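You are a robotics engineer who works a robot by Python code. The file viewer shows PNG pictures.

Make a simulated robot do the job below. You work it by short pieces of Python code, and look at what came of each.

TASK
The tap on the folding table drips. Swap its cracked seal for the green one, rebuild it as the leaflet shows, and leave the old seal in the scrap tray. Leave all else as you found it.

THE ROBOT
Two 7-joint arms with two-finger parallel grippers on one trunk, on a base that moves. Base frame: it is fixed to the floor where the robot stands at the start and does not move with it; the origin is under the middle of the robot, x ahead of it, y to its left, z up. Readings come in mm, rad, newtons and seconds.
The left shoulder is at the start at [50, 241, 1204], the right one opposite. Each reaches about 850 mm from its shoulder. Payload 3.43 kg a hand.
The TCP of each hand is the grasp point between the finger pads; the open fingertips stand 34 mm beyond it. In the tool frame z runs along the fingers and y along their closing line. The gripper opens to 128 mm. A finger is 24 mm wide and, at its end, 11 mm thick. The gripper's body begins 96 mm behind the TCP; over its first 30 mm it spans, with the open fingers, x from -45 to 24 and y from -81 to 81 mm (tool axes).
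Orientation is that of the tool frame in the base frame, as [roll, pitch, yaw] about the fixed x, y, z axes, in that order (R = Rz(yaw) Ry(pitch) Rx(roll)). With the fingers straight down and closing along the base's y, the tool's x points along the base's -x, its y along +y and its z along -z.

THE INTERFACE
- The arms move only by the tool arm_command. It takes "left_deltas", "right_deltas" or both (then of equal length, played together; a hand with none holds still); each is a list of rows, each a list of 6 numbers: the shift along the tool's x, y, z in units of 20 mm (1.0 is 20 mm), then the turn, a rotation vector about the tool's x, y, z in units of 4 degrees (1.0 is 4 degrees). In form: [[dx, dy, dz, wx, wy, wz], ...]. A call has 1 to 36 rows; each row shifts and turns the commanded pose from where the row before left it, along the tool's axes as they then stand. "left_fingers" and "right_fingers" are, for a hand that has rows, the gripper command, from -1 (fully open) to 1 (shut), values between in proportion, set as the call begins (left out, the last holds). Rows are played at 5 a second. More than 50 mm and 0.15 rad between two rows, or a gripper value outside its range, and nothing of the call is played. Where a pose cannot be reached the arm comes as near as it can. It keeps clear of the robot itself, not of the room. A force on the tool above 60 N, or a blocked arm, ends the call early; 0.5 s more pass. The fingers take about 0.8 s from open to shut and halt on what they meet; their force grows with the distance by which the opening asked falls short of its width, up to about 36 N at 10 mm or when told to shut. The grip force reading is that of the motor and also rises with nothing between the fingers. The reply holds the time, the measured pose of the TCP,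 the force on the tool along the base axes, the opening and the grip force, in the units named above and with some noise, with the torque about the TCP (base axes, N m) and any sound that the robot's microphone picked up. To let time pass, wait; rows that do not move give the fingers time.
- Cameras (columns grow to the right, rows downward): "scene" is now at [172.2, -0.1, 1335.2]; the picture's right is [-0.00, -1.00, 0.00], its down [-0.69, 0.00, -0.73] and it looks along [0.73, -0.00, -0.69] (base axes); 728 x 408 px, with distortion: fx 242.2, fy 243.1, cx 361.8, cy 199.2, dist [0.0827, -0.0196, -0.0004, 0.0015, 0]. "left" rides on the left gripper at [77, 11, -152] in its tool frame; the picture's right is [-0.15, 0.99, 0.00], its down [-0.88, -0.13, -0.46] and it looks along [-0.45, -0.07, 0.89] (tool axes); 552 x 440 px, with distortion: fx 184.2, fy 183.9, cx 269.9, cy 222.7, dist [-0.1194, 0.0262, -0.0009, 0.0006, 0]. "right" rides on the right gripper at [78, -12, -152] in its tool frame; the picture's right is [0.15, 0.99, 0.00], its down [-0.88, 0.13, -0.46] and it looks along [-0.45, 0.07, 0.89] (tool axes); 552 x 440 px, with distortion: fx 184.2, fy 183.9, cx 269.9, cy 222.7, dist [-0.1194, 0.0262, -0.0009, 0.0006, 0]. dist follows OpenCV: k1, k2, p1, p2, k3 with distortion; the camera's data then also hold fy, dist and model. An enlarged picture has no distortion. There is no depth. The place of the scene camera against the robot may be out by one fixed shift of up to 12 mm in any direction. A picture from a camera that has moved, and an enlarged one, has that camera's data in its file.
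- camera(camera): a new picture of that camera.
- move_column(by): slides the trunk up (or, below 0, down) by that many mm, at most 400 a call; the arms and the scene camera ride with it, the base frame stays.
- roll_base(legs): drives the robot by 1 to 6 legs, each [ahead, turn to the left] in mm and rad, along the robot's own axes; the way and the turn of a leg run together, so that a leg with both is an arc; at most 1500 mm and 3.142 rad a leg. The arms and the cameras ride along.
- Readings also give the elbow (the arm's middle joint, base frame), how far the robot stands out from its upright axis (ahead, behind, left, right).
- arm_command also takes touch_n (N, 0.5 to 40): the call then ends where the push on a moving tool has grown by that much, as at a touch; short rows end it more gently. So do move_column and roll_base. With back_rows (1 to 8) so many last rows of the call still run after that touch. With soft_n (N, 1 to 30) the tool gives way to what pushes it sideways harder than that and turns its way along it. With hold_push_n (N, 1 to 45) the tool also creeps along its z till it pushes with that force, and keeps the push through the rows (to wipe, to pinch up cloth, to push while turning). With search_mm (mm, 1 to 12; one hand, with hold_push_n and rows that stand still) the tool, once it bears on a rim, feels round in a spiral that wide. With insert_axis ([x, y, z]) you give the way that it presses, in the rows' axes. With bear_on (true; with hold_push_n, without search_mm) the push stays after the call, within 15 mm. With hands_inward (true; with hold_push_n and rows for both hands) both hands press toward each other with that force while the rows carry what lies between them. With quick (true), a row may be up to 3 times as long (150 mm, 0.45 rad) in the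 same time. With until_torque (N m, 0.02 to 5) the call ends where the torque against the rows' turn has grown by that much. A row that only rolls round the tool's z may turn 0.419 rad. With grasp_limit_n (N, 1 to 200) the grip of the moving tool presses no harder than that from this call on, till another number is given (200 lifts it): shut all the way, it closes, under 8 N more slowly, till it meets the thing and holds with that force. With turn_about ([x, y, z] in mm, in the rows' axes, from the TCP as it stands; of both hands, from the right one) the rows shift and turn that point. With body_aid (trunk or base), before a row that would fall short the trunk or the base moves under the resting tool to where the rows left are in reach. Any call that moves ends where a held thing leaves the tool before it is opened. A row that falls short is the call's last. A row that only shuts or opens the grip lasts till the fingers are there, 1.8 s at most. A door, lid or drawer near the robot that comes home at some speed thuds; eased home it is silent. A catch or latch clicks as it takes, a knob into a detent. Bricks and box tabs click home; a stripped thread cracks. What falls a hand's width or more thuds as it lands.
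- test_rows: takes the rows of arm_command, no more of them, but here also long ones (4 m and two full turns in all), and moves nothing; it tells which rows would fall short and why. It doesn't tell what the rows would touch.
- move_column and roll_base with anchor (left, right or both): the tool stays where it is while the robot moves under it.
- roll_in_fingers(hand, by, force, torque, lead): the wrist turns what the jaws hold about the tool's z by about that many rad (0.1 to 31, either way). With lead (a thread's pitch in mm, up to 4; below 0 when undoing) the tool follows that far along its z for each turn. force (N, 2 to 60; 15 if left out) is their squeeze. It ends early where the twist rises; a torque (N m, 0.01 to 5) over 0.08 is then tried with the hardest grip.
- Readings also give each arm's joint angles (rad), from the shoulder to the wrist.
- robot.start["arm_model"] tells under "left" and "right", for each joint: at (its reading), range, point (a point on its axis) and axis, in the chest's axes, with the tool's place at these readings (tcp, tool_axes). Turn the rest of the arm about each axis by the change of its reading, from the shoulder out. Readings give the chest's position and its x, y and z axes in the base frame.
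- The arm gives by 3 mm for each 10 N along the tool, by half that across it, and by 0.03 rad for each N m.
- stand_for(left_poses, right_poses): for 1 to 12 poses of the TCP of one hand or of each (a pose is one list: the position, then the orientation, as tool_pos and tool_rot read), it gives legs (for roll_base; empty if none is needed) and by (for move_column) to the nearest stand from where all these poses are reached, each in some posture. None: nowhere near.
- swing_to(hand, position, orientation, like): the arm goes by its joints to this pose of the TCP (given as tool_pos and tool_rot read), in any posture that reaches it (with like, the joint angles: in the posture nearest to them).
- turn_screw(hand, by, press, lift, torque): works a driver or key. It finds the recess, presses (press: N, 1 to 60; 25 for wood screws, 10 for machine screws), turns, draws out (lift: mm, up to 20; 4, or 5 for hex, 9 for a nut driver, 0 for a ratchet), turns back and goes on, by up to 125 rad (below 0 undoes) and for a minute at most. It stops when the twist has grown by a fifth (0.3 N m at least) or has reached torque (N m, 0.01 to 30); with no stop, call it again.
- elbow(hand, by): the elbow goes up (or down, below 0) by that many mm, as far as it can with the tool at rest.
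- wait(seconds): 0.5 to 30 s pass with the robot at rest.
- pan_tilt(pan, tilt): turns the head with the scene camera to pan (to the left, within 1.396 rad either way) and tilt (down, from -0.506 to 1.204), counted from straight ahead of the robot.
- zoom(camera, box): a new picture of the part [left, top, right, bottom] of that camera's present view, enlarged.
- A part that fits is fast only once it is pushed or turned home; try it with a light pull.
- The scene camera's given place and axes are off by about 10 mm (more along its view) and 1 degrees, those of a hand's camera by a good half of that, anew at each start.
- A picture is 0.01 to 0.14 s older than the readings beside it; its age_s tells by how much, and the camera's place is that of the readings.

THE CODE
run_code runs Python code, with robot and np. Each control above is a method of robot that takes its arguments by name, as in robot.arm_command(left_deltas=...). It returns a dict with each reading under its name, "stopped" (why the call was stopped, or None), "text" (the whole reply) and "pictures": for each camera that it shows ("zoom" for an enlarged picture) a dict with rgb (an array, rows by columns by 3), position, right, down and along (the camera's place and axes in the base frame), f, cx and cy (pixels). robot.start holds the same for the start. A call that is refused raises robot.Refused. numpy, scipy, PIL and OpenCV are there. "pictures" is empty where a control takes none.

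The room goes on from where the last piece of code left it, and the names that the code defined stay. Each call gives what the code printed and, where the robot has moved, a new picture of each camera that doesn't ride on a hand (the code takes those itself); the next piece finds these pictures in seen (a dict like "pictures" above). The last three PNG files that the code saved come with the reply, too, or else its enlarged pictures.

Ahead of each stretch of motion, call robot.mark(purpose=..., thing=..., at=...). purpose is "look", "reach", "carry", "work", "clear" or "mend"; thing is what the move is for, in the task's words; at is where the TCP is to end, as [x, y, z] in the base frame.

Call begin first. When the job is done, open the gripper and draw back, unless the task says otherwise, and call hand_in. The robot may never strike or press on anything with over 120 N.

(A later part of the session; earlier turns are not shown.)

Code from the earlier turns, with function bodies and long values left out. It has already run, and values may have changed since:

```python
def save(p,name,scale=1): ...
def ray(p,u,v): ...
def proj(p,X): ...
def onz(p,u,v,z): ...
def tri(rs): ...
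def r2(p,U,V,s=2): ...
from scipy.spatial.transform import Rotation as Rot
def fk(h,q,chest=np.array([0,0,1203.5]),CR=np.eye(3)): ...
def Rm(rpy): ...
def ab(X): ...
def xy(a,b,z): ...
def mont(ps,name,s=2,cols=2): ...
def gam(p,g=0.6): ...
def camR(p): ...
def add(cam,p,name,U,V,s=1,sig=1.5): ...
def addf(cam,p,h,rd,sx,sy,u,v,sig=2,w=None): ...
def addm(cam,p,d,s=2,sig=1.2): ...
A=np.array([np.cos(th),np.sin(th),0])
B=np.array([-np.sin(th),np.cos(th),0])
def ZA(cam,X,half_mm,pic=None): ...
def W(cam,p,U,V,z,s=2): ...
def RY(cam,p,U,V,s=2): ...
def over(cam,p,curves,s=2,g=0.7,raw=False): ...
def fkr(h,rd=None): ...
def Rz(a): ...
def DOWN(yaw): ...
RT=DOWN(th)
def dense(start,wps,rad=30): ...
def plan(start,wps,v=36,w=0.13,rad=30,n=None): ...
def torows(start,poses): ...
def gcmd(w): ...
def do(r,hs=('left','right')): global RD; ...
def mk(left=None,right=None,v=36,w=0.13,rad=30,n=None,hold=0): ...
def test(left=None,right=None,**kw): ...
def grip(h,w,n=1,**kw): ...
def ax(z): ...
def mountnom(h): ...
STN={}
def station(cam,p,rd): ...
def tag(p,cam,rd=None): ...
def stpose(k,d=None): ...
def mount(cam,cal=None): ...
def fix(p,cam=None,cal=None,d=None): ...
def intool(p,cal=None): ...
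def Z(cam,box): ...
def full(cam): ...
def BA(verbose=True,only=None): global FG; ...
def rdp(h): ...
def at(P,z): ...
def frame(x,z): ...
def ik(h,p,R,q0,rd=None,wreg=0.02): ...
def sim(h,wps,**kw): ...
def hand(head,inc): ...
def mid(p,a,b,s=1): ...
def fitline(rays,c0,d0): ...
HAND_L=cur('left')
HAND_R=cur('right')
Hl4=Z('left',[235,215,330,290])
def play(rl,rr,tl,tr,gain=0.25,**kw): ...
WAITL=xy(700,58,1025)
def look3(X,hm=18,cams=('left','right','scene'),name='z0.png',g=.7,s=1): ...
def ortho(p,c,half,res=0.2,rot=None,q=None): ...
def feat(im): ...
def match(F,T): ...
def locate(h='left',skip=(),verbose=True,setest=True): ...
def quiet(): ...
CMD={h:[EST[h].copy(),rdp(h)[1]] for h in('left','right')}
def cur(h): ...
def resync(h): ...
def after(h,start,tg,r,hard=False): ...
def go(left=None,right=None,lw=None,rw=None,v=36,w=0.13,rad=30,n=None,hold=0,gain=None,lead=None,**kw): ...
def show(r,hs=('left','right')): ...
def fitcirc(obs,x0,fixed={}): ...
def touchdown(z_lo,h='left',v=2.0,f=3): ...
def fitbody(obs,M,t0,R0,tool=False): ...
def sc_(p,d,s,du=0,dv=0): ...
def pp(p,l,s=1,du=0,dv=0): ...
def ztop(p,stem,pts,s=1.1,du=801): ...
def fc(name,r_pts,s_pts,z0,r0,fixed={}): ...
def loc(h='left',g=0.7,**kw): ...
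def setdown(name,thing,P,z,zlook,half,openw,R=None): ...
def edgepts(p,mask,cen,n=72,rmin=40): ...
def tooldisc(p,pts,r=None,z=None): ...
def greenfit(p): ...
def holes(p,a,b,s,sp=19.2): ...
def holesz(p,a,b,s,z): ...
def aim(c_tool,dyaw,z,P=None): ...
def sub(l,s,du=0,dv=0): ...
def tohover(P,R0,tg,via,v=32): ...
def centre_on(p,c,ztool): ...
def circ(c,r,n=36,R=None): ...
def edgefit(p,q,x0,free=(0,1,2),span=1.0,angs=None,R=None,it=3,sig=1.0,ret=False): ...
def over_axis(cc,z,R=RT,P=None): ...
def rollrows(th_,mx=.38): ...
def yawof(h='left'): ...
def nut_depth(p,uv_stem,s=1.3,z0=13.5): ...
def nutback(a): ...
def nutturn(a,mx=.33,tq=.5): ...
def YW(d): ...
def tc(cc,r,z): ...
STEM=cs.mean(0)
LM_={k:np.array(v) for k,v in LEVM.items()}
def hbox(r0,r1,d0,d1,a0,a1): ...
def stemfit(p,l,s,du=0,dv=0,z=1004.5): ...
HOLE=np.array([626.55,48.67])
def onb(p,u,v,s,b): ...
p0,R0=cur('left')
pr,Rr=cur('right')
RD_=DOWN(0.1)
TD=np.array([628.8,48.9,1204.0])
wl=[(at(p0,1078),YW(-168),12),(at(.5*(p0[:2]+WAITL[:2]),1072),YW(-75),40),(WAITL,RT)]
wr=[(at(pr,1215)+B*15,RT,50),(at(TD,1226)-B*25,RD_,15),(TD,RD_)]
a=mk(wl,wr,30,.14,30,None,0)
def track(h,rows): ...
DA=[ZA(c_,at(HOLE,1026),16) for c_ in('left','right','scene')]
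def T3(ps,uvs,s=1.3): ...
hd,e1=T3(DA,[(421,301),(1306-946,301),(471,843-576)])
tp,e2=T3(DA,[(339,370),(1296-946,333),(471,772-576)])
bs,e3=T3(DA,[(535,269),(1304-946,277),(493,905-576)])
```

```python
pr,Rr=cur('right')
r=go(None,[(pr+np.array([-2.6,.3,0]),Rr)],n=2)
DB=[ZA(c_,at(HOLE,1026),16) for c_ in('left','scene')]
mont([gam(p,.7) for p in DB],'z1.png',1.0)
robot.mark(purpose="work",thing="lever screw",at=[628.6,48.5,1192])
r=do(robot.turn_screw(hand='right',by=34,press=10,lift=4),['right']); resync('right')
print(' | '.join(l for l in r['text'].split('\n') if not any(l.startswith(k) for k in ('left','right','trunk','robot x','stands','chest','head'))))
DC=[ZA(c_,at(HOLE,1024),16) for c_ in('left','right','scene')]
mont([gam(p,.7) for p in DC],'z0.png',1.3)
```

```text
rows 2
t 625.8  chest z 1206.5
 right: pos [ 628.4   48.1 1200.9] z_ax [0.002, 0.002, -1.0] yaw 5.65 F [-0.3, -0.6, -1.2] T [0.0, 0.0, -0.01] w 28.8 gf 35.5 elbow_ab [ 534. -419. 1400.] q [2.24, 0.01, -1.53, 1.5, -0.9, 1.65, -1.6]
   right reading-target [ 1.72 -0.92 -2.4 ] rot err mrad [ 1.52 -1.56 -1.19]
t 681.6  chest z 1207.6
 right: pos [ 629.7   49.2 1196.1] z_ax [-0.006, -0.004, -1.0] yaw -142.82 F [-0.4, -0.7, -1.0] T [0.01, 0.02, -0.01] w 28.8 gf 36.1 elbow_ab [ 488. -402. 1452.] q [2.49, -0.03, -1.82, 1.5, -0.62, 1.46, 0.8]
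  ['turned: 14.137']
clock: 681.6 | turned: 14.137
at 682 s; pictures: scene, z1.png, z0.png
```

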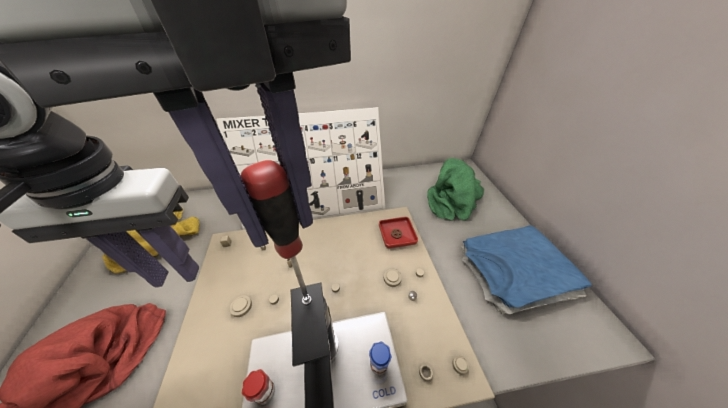

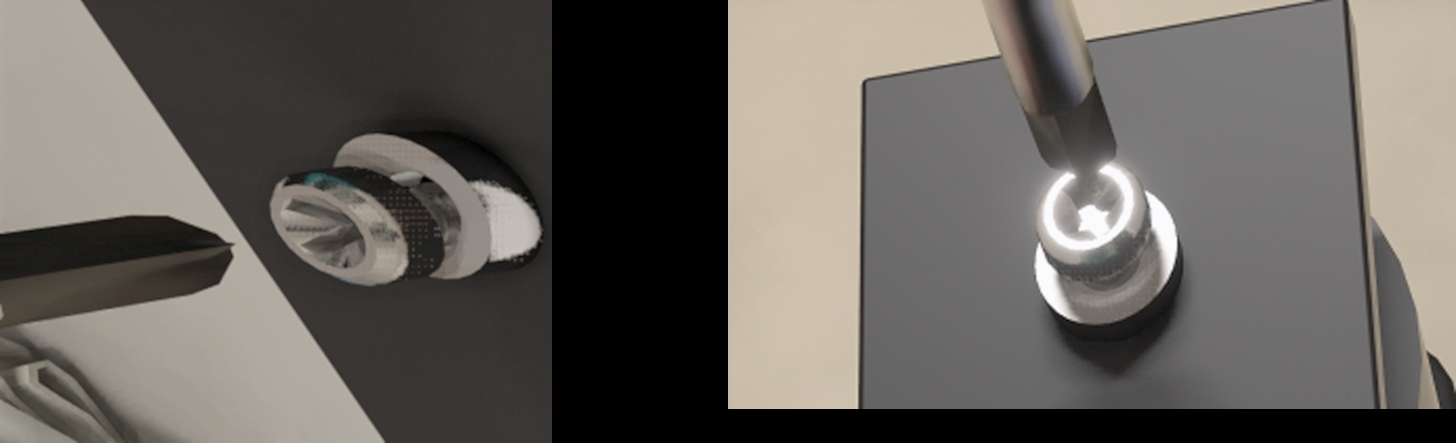

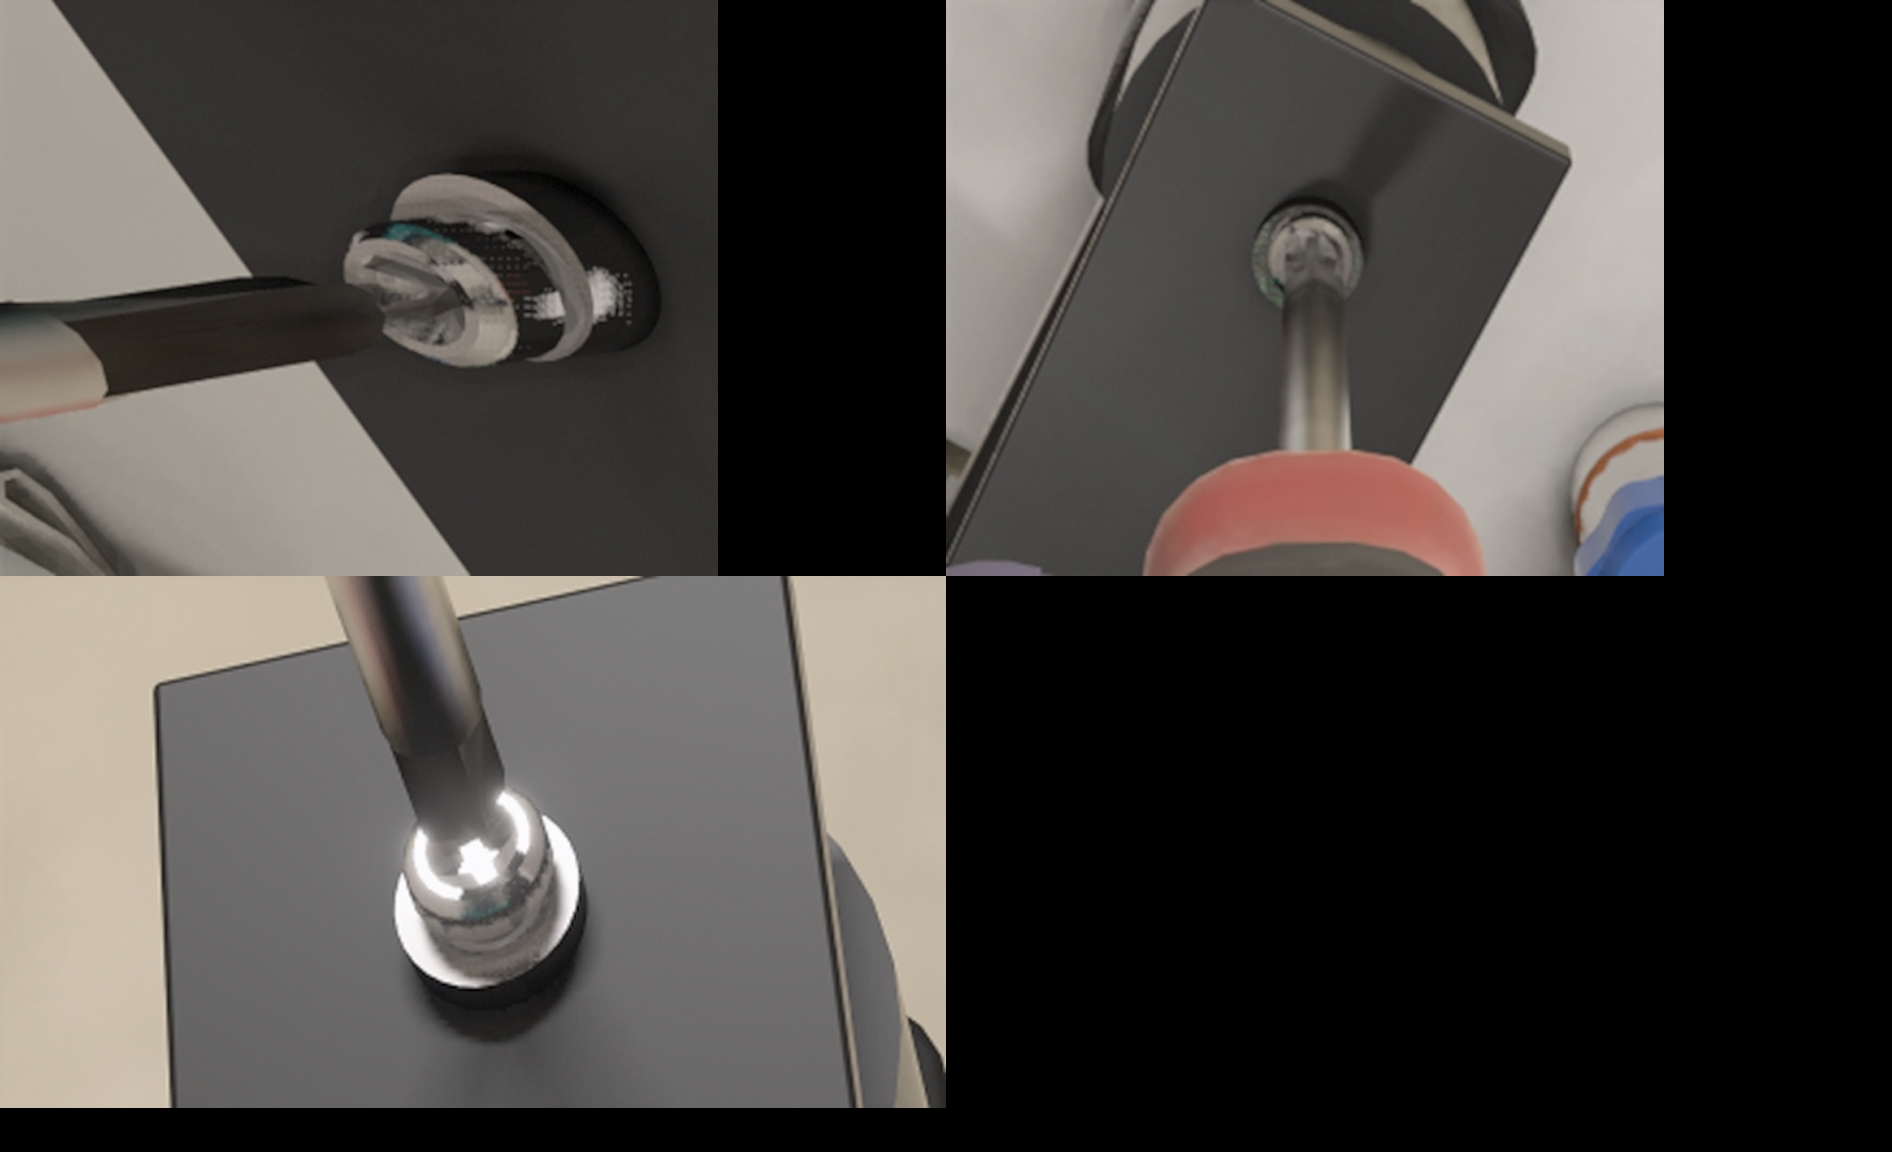

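```python
r=do(robot.turn_screw(hand='right',by=20,press=10,lift=4),['right']); resync('right')
print(' | '.join(l for l in r['text'].split('\n') if not any(l.startswith(k) for k in ('left','right','trunk','robot x','stands','chest','head'))))
DD=[ZA(c_,at(HOLE,1024),16) for c_ in('left','right','scene')]
mont([gam(p,.7) for p in DD],'z0.png',1.3)
```

```text
t 730.9 STOPPED: the twist has grown chest z 1207.0
 right: pos [ 628.1   50.1 1190.7] z_ax [-0.002, -0.008, -1.0] yaw -102.54 F [0.4, -1.3, 0.1] T [0.03, 0.0, 0.03] w 28.8 gf 36.0 elbow_ab [ 511. -411. 1430.] q [2.38, -0.01, -1.71, 1.52, -0.75, 1.51, 0.2]
  ['turned: 15.446']
clock: 730.9 | turned: 15.446 | stopped: the twist has grown
at 731 s; pictures: scene, z0.png
```

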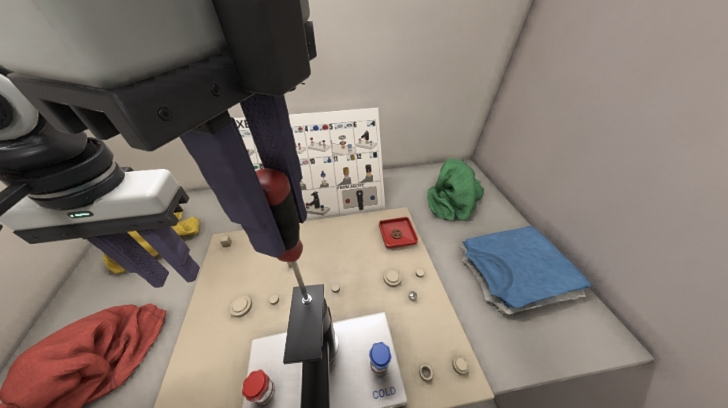

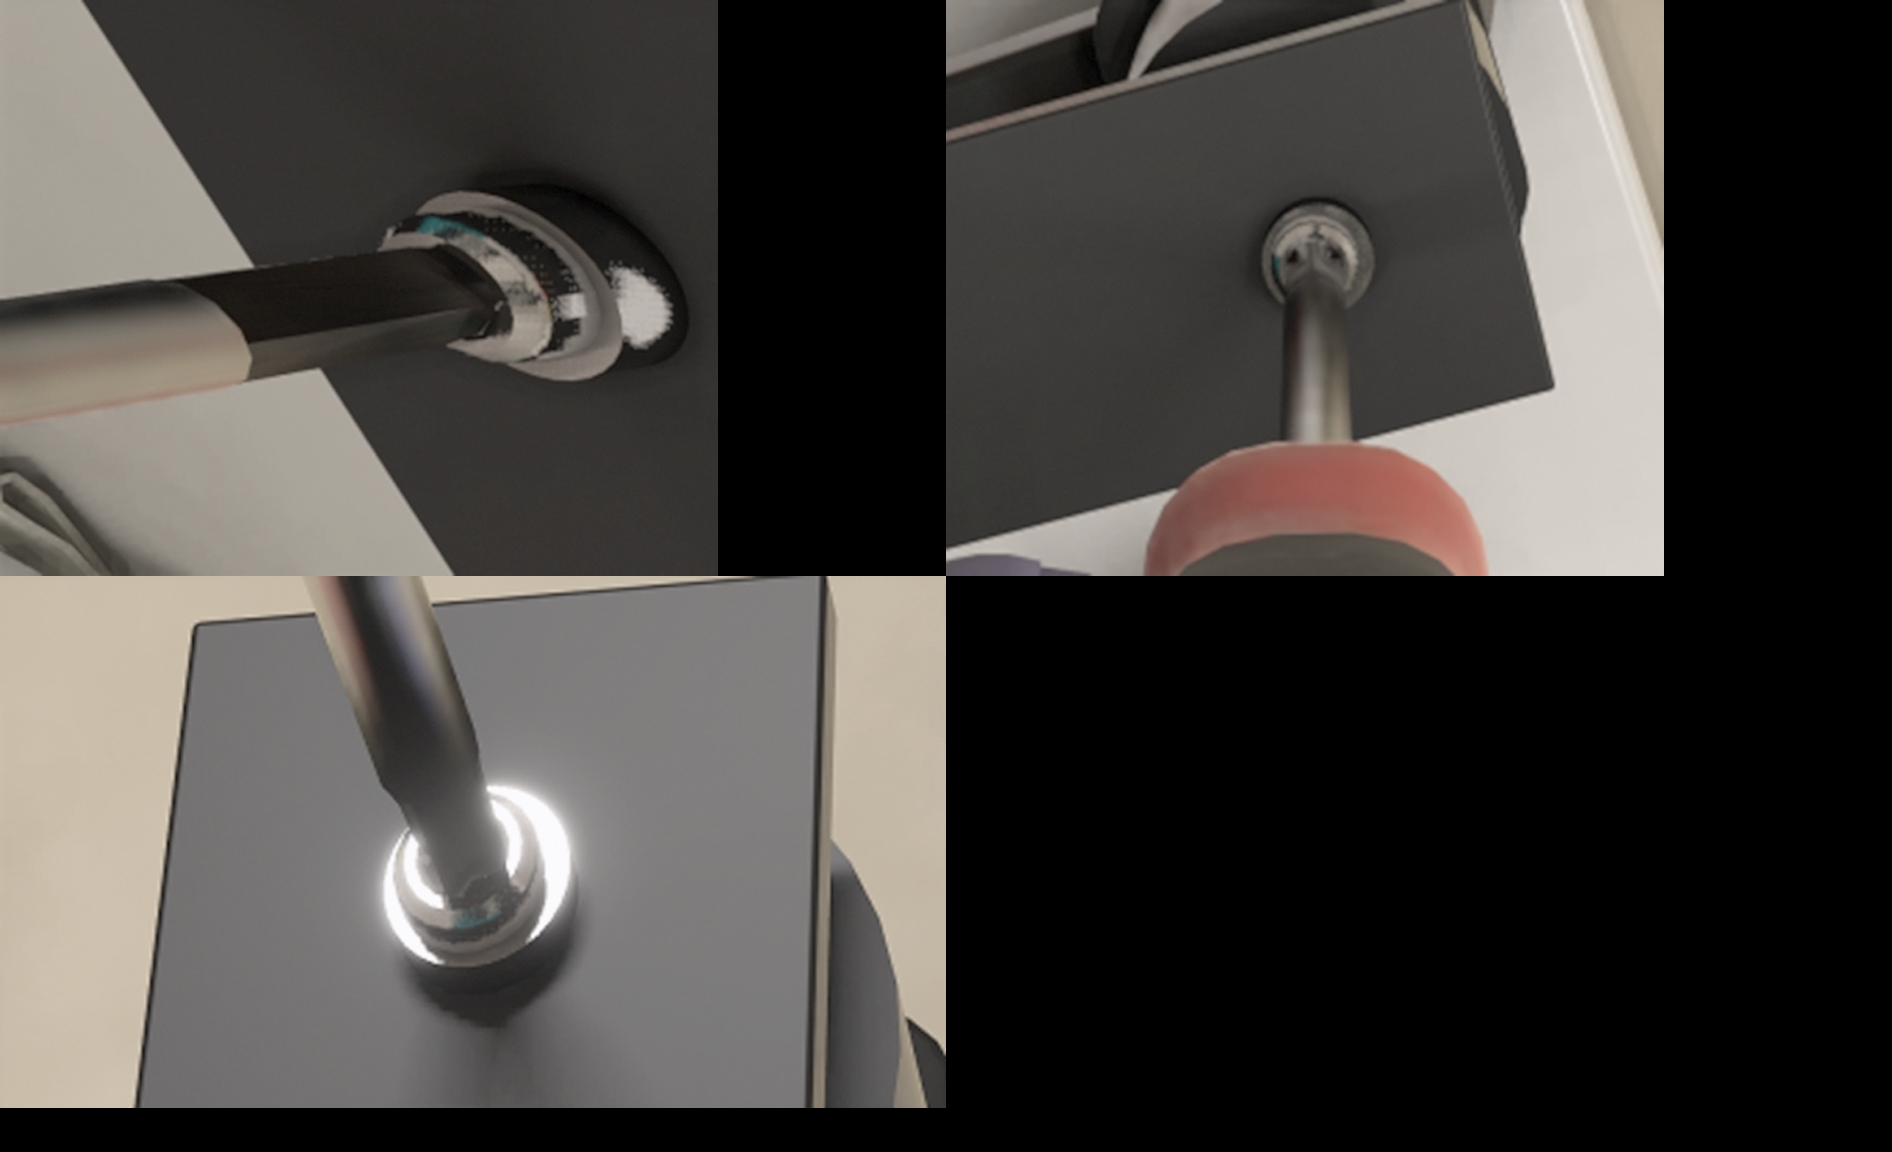

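```python
LE=[ZA(c_,at(STEM,1010)-A*22,46) for c_ in('scene','left')]
mont([gam(LE[0],.55),gam(LE[1],.55)],'z0.png',1.35)
old=[(k,v.get('cam'),v.get('st')) for k,v in globals().items() if isinstance(v,dict) and 'rgb' in v and v.get('st') and v['st'][1]<22 and v.get('cam') in('left','scene','right')]
print(old)
```

```text
[('L0', 'left', ('left', 1)), ('S0', 'scene', ('scene', 0)), ('Lf', 'left', ('left', 1)), ('Rf', 'right', ('right', 2)), ('Sf', 'scene', ('scene', 0)), ('zz', 'scene', ('scene', 0)), ('FL1', 'left', ('left', 1)), ('FL2', 'left', ('left', 1)), ('FR1', 'right', ('right', 2)), ('FR2', 'right', ('right', 2)), ('FS1', 'scene', ('scene', 0)), ('FS2', 'scene', ('scene', 0)), ('FS3', 'scene', ('scene', 0)), ('FS4', 'scene', ('scene', 0)), ('S1', 'scene', ('scene', 3)), ('S2', 'scene', ('scene', 3)), ('S3', 'scene', ('scene', 3)), ('L1', 'left', ('left', 4)), ('R1', 'right', ('right', 5)), ('L1b', 'left', ('left', 4)), ('Cs', 'scene', ('scene', 3)), ('Cl', 'left', ('left', 4)), ('Cr', 'right', ('right', 5)), ('Ds', 'scene', ('scene', 3)), ('Dl', 'left', ('left', 4)), ('Cr2', 'right', ('right', 6)), ('Dl2', 'left', ('left', 7)), ('R2', 'right', ('right', 6)), ('L2', 'left', ('left', 7)), ('Cr3', 'right', ('right', 8)), ('Dl3', 'left', ('left', 9)), ('Cr4', 'right', ('right', 10)), ('Cs4', 'scene', ('scene', 3)), ('Cr5', 'right', ('right', 11)), ('R3', 'right', ('right', 11)), ('Cs5', 'scene', ('scene', 12)), ('Cr6', 'right', ('right', 13)), ('Hs', 'scene', ('scene', 12)), ('Hr', 'right', ('right', 14)), ('Hl', 'left', ('left', 15)), ('Hl2', 'left', ('left', 15)), ('Hs2', 'scene', ('scene', 12)), ('Hs3', 'scene', ('scene', 12)), ('Hr2', 'right', ('right', 16)), ('Hs4', 'scene', ('scene', 17)), ('Hl3', 'left', ('left', 15)), ('Hr3', 'right', ('right', 16)), ('Hs5',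 'scene', ('scene', 17)), ('Hl4', 'left', ('left', 15)), ('Ts', 'scene', ('scene', 12)), ('T5', 'scene', ('scene', 12))]
at 731 s; pictures: z0.png
```

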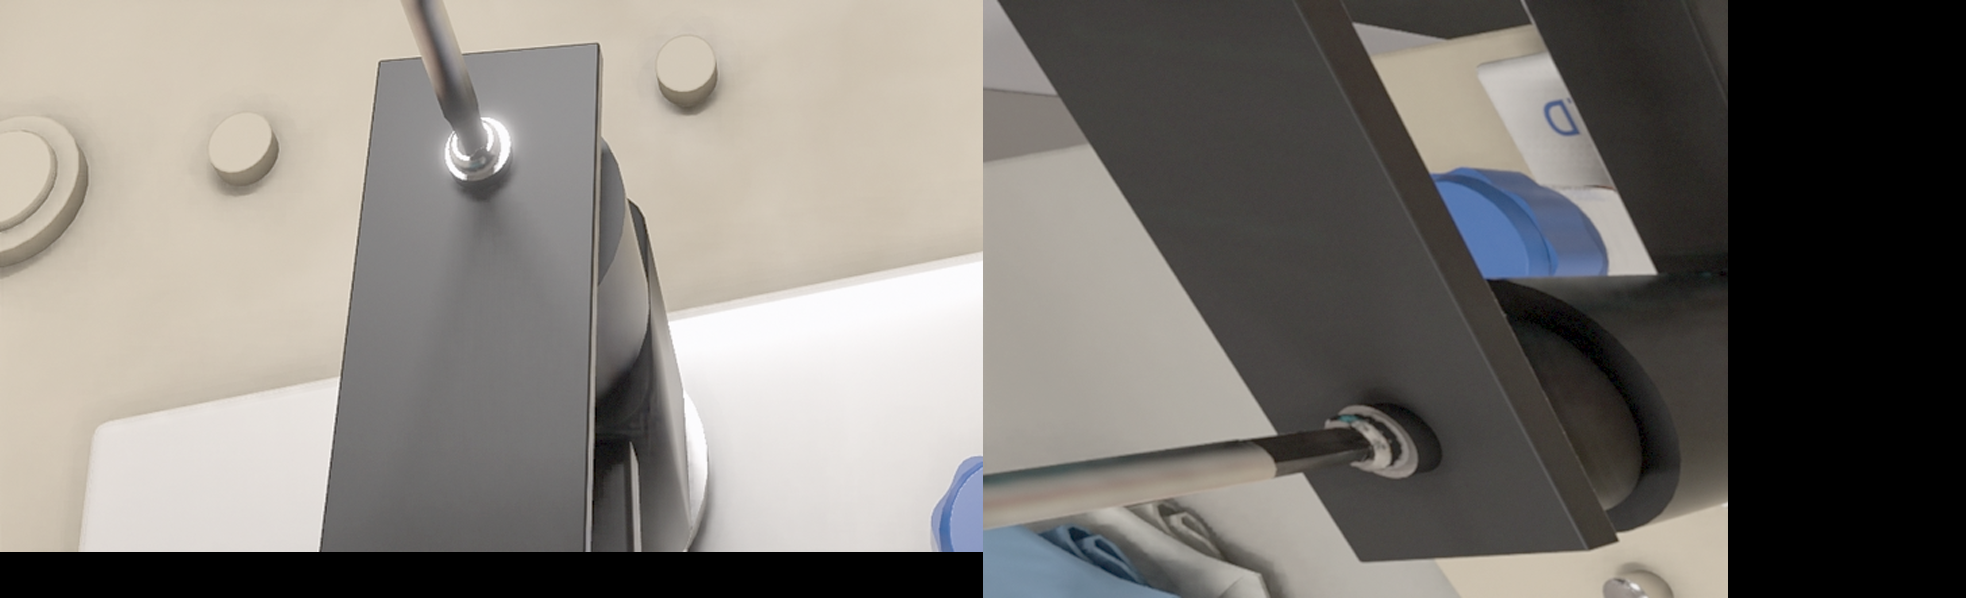

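```python
LF=ZA('scene',at(STEM,1010)-A*35,75); LG=Z('scene',[285,165,395,227])
mont([gam(LF,.55),gam(LG,.9)],'z0.png',1.35)
mont([gam(globals()[k],.8) for k in ('S1','S2','S3','FS1')],'z1.png',1.35)
```

```text
at 731 s; pictures: z0.png, z1.png
```

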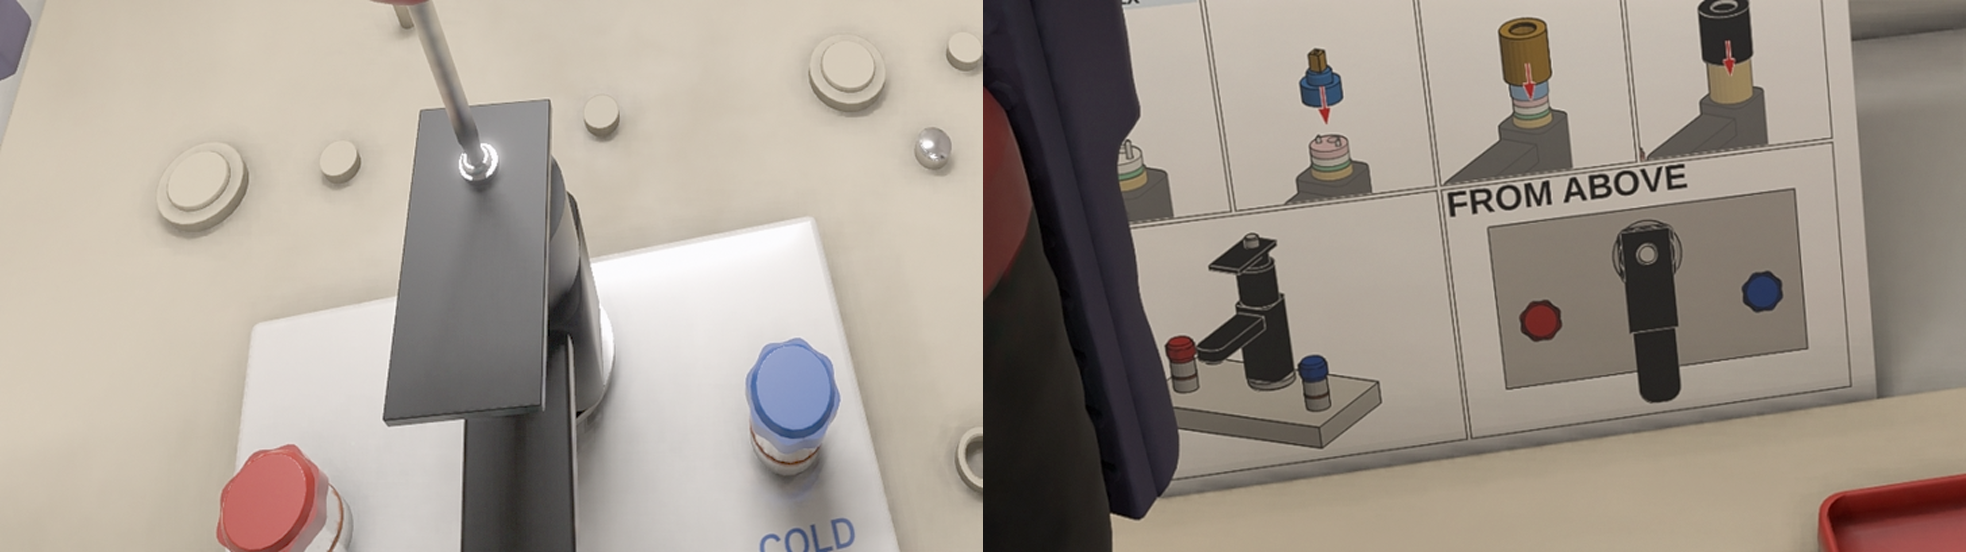

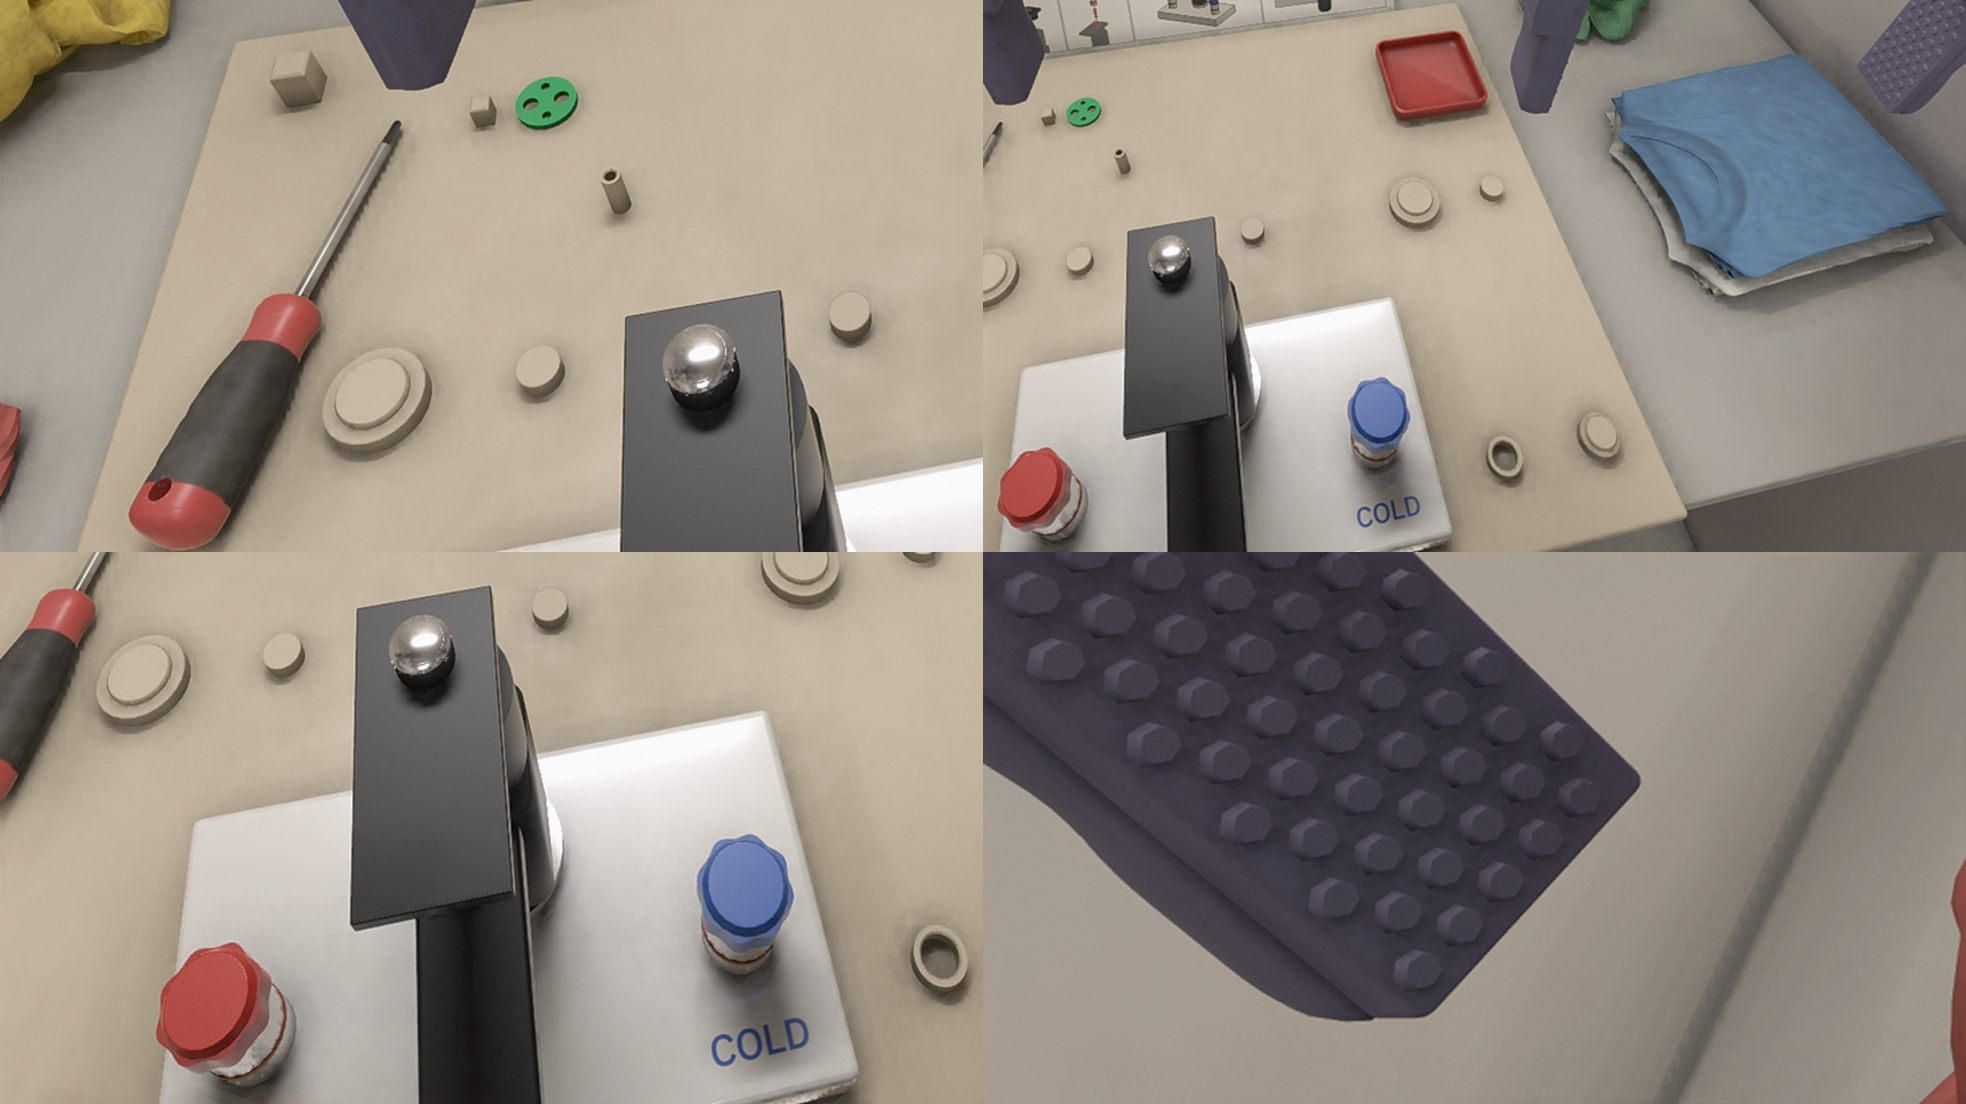

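```python
o2=sc_(LF,{'BL':(419,111),'BR':(550,100),'FR':(545,404),'FL':(383,418)},1.35)+sc_(LE[1],{'BR':(1361,561),'BL':(1587,548)},1.35,983)
tl,Rl,f=fitbody(o2,LM_,at(STEM,1012),Rot.from_euler('z',12,True).as_matrix()); print(tl,Rot.from_matrix(Rl).as_euler('xyz',True),np.round(f,2))
cand=[(k,v) for k,v in globals().items() if isinstance(v,dict) and 'rgb' in v and v.get('st') and v.get('cam')=='left' and np.linalg.norm(STN[v['st']]['t']-WAITL)<8]
print([(k,v['st']) for k,v in cand])
mont([gam(v,.7) for k,v in cand][:3]+[gam(ZA('left',at(HOLE,1020),12),.7)],'z0.png',1.5)
```

```text
[ 627.22   49.57 1012.05] [ 0.82  0.12 11.41] [ 0.32 -0.29 -0.24 -0.15 -0.58 -0.36  0.44  0.25  0.13 -0.37 -0.16 -0.25]
[]
at 731 s; pictures: z0.png
```

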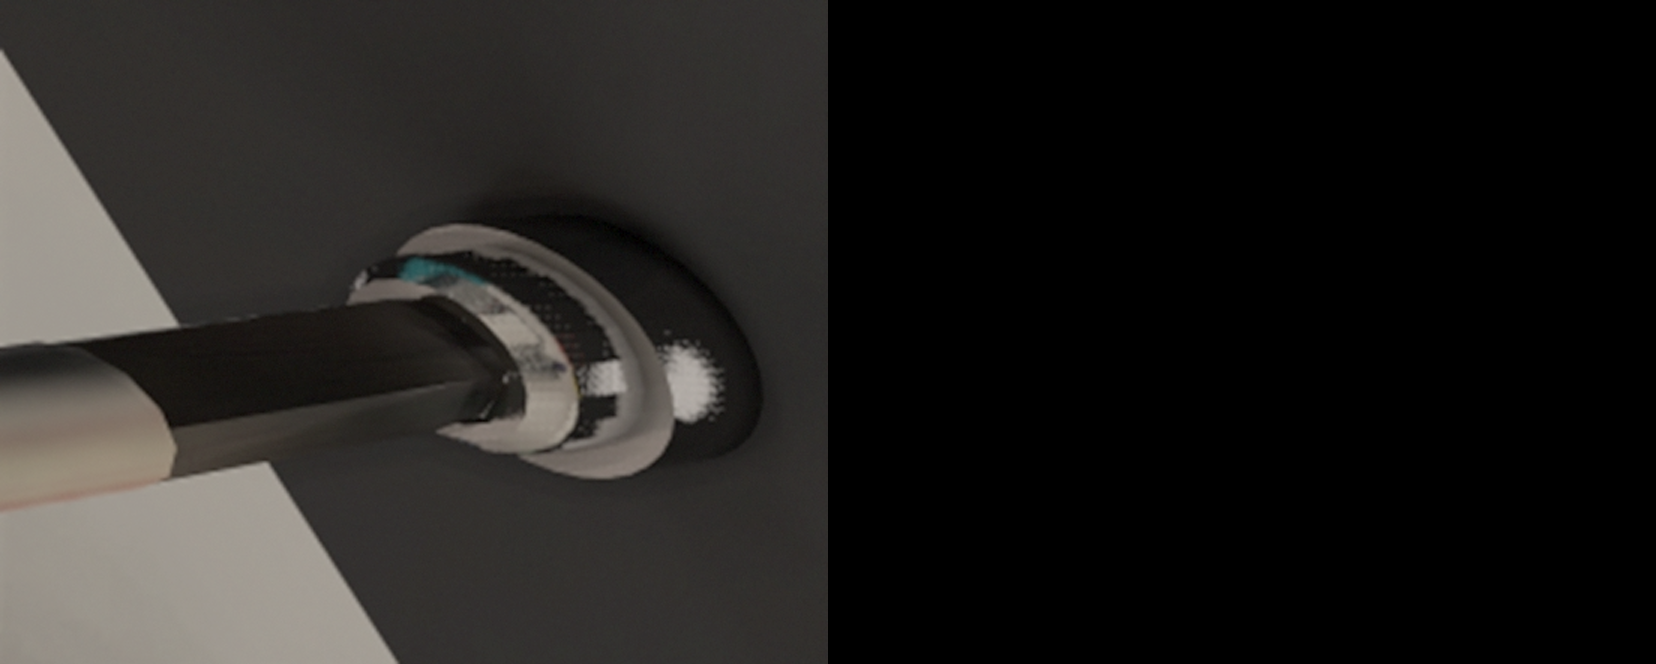

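```python
from scipy.spatial.transform import Slerp
def sl(Ra,Rb,f): return Slerp([0,1],Rot.from_matrix([Ra,Rb]))(f).as_matrix()
def trackR(h,rows):
    p,R=cur(h); out=[]
    for r_ in rows:
        p=p+R@np.array(r_[:3])*20; R=R@Rot.from_rotvec(np.radians(np.array(r_[3:])*4)).as_matrix(); out.append((p.copy(),R.copy()))
    return out
def segd(P,a,b):
    d=b-a; t=np.clip((P-a)@d/(d@d),0,1); return np.linalg.norm(P-(a+np.outer(t,d)),axis=1).min()
def handpts(w):
    P=[[x,s*(w/2+y),z] for x in(-12,12) for s in(-1,1) for y in(0,14) for z in(35,15,-10,-50,-96)]
    P+=[[x,y,z] for x in(-45,24) for y in np.linspace(-90,90,7) for z in(-96,-130,-165)]+[[100,0,-150],[100,25,-175],[60,10,-140]]
    return np.array(P,float)
pl_,Rl_=cur('left'); pr,Rr=cur('right')
HLp,HLR=HAND_L; HRp,HRR=HAND_R
wr=[(pr+np.array([0,0,30.]),Rr,12),(np.array([665,30,1212.]),sl(Rr,HRR,.55),30),(HRp,HRR)]
wl=[(np.array([668,250,1130.]),sl(Rl_,HLR,.35),50),(HLp-105*HLR[:,2],sl(Rl_,HLR,.9),30),(HLp-56*HLR[:,2],HLR)]
a=mk(wl,wr,26,.125,30,None,0); print(robot.test_rows(**a)['text'])
for (p1,R1_),(p2,R2_) in zip(trackR('left',a['left_deltas']),trackR('right',a['right_deltas'])):
    PL_=p1+handpts(46)@R1_.T; PR_=p2+handpts(29)@R2_.T; tip=p2+R2_[:,2]*173
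    print(p1.round(0),p2.round(0),'tip',tip.round(0),'d_drv',round(segd(PL_,p2-30*R2_[:,2],tip)),'d_hands',round(np.linalg.norm(PL_[:,None]-PR_[None],axis=2).min()))
quiet()
```

```text
every row is in reach
[ 655.  255. 1032.] [ 628.   50. 1200.] tip [ 628.   49. 1027.] d_drv 119 d_hands 107
[ 657.  254. 1047.] [ 631.   49. 1217.] tip [ 631.   48. 1044.] d_drv 125 d_hands 113
[ 660.  253. 1065.] [ 634.   47. 1219.] tip [ 642.   53. 1046.] d_drv 130 d_hands 116
[ 662.  252. 1084.] [ 637.   45. 1219.] tip [ 652.   59. 1047.] d_drv 138 d_hands 118
[ 665.  250. 1102.] [ 641.   43. 1218.] tip [ 662.   65. 1047.] d_drv 144 d_hands 123
[ 667.  245. 1119.] [ 646.   41. 1217.] tip [ 671.   72. 1048.] d_drv 136 d_hands 130
[ 670.  238. 1134.] [ 650.   38. 1215.] tip [ 679.   79. 1050.] d_drv 127 d_hands 136
[ 672.  230. 1147.] [ 654.   36. 1214.] tip [ 685.   86. 1051.] d_drv 118 d_hands 136
[ 674.  221. 1159.] [ 658.   34. 1212.] tip [ 691.   94. 1053.] d_drv 108 d_hands 123
[ 677.  210. 1170.] [ 662.   33. 1209.] tip [ 695.  102. 1054.] d_drv 99 d_hands 108
[ 679.  198. 1181.] [ 665.   31. 1206.] tip [ 698.  110. 1055.] d_drv 92 d_hands 93
[ 682.  187. 1193.] [ 670.   30. 1201.] tip [ 700.  117. 1055.] d_drv 88 d_hands 80
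[ 684.  176. 1204.] [ 674.   29. 1196.] tip [ 700.  125. 1055.] d_drv 86 d_hands 70
[ 686.  164. 1214.] [ 677.   29. 1191.] tip [ 700.  132. 1054.] d_drv 85 d_hands 62
[ 688.  154. 1219.] [ 681.   28. 1184.] tip [ 698.  139. 1053.] d_drv 83 d_hands 58
[ 689.  138. 1214.] [ 684.   28. 1178.] tip [ 695.  145. 1051.] d_drv 73 d_hands 44
[ 689.  127. 1202.] [ 687.   27. 1173.] tip [ 691.  149. 1050.] d_drv 60 d_hands 30
[ 689.  121. 1194.] [ 689.   27. 1169.] tip [ 689.  152. 1049.] d_drv 52 d_hands 22
[ 689.  119. 1192.] [ 690.   27. 1168.] tip [ 688.  152. 1049.] d_drv 50 d_hands 20
at 731 s; pictures: scene, q.png
```

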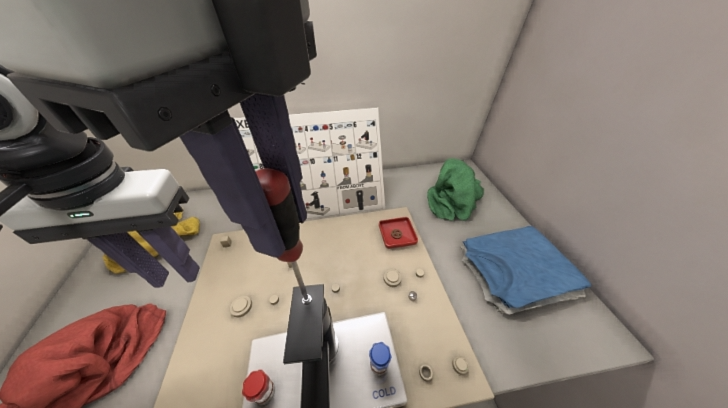

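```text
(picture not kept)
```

```python
wl=[(np.array([668,250,1130.]),sl(Rl_,HLR,.35),50),(HLp-100*HLR[:,2],sl(Rl_,HLR,.9),30),(HLp-42*HLR[:,2],HLR)]
robot.mark(purpose="carry",thing="screwdriver",at=HRp.tolist())
r=go(wl,wr,lw=48,v=26,w=.125)
Cn=HRp+54*HRR[:,2]
HA=[ZA(c_,Cn+25*HRR[:,2],85) for c_ in('left','right','scene')]
mont([gam(p,.7) for p in HA]+[gam(Hl4,.7)],'z0.png',1.3)
for k in ('Dl3','Hl','Hl2','Hl3','Hl4'): print(k,globals()[k]['st'],STN[globals()[k]['st']]['t'])
mont([gam(globals()[k],.7) for k in ('Dl3','Hl','Hl2','Hl3')],'z1.png',1.3)
```

```text
rows 19
t 735.4  chest z 1207.3
 left: pos [ 690.2  110.1 1180.8] z_ax [-0.001, -0.643, -0.765] yaw 89.93 F [-0.3, -0.3, -0.2] T [-0.01, 0.03, 0.02] w 47.7 gf 0.0 elbow_ab [ 589.  303. 1276.] q [1.96, 1.03, -1.54, 1.91, 2.36, -1.32, 2.4]
 right: pos [ 689.6   28.9 1167. ] z_ax [-0.011, 0.724, -0.69] yaw 0.49 F [-0.4, -0.3, -1.5] T [-0.07, 0.0, -0.01] w 28.8 gf 36.3 elbow_ab [ 510. -606. 1276.] q [1.81, 0.64, -1.42, 2.03, -1.22, 0.94, -1.63]
   left reading-target [ 0.73  0.32 -0.16] rot err mrad [-3. -0. -3.]
   right reading-target [-0.21  1.9  -1.33] rot err mrad [-1.02  1.99  2.01]
Dl3 ('left', 9) [714.95 299.33 828.74]
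Hl ('left', 15) [ 689.82   82.88 1148.8 ]
Hl2 ('left', 15) [ 689.82   82.88 1148.8 ]
Hl3 ('left', 15) [ 689.82   82.88 1148.8 ]
Hl4 ('left', 15) [ 689.82   82.88 1148.8 ]
at 735 s; pictures: scene, z0.png, z1.png
```

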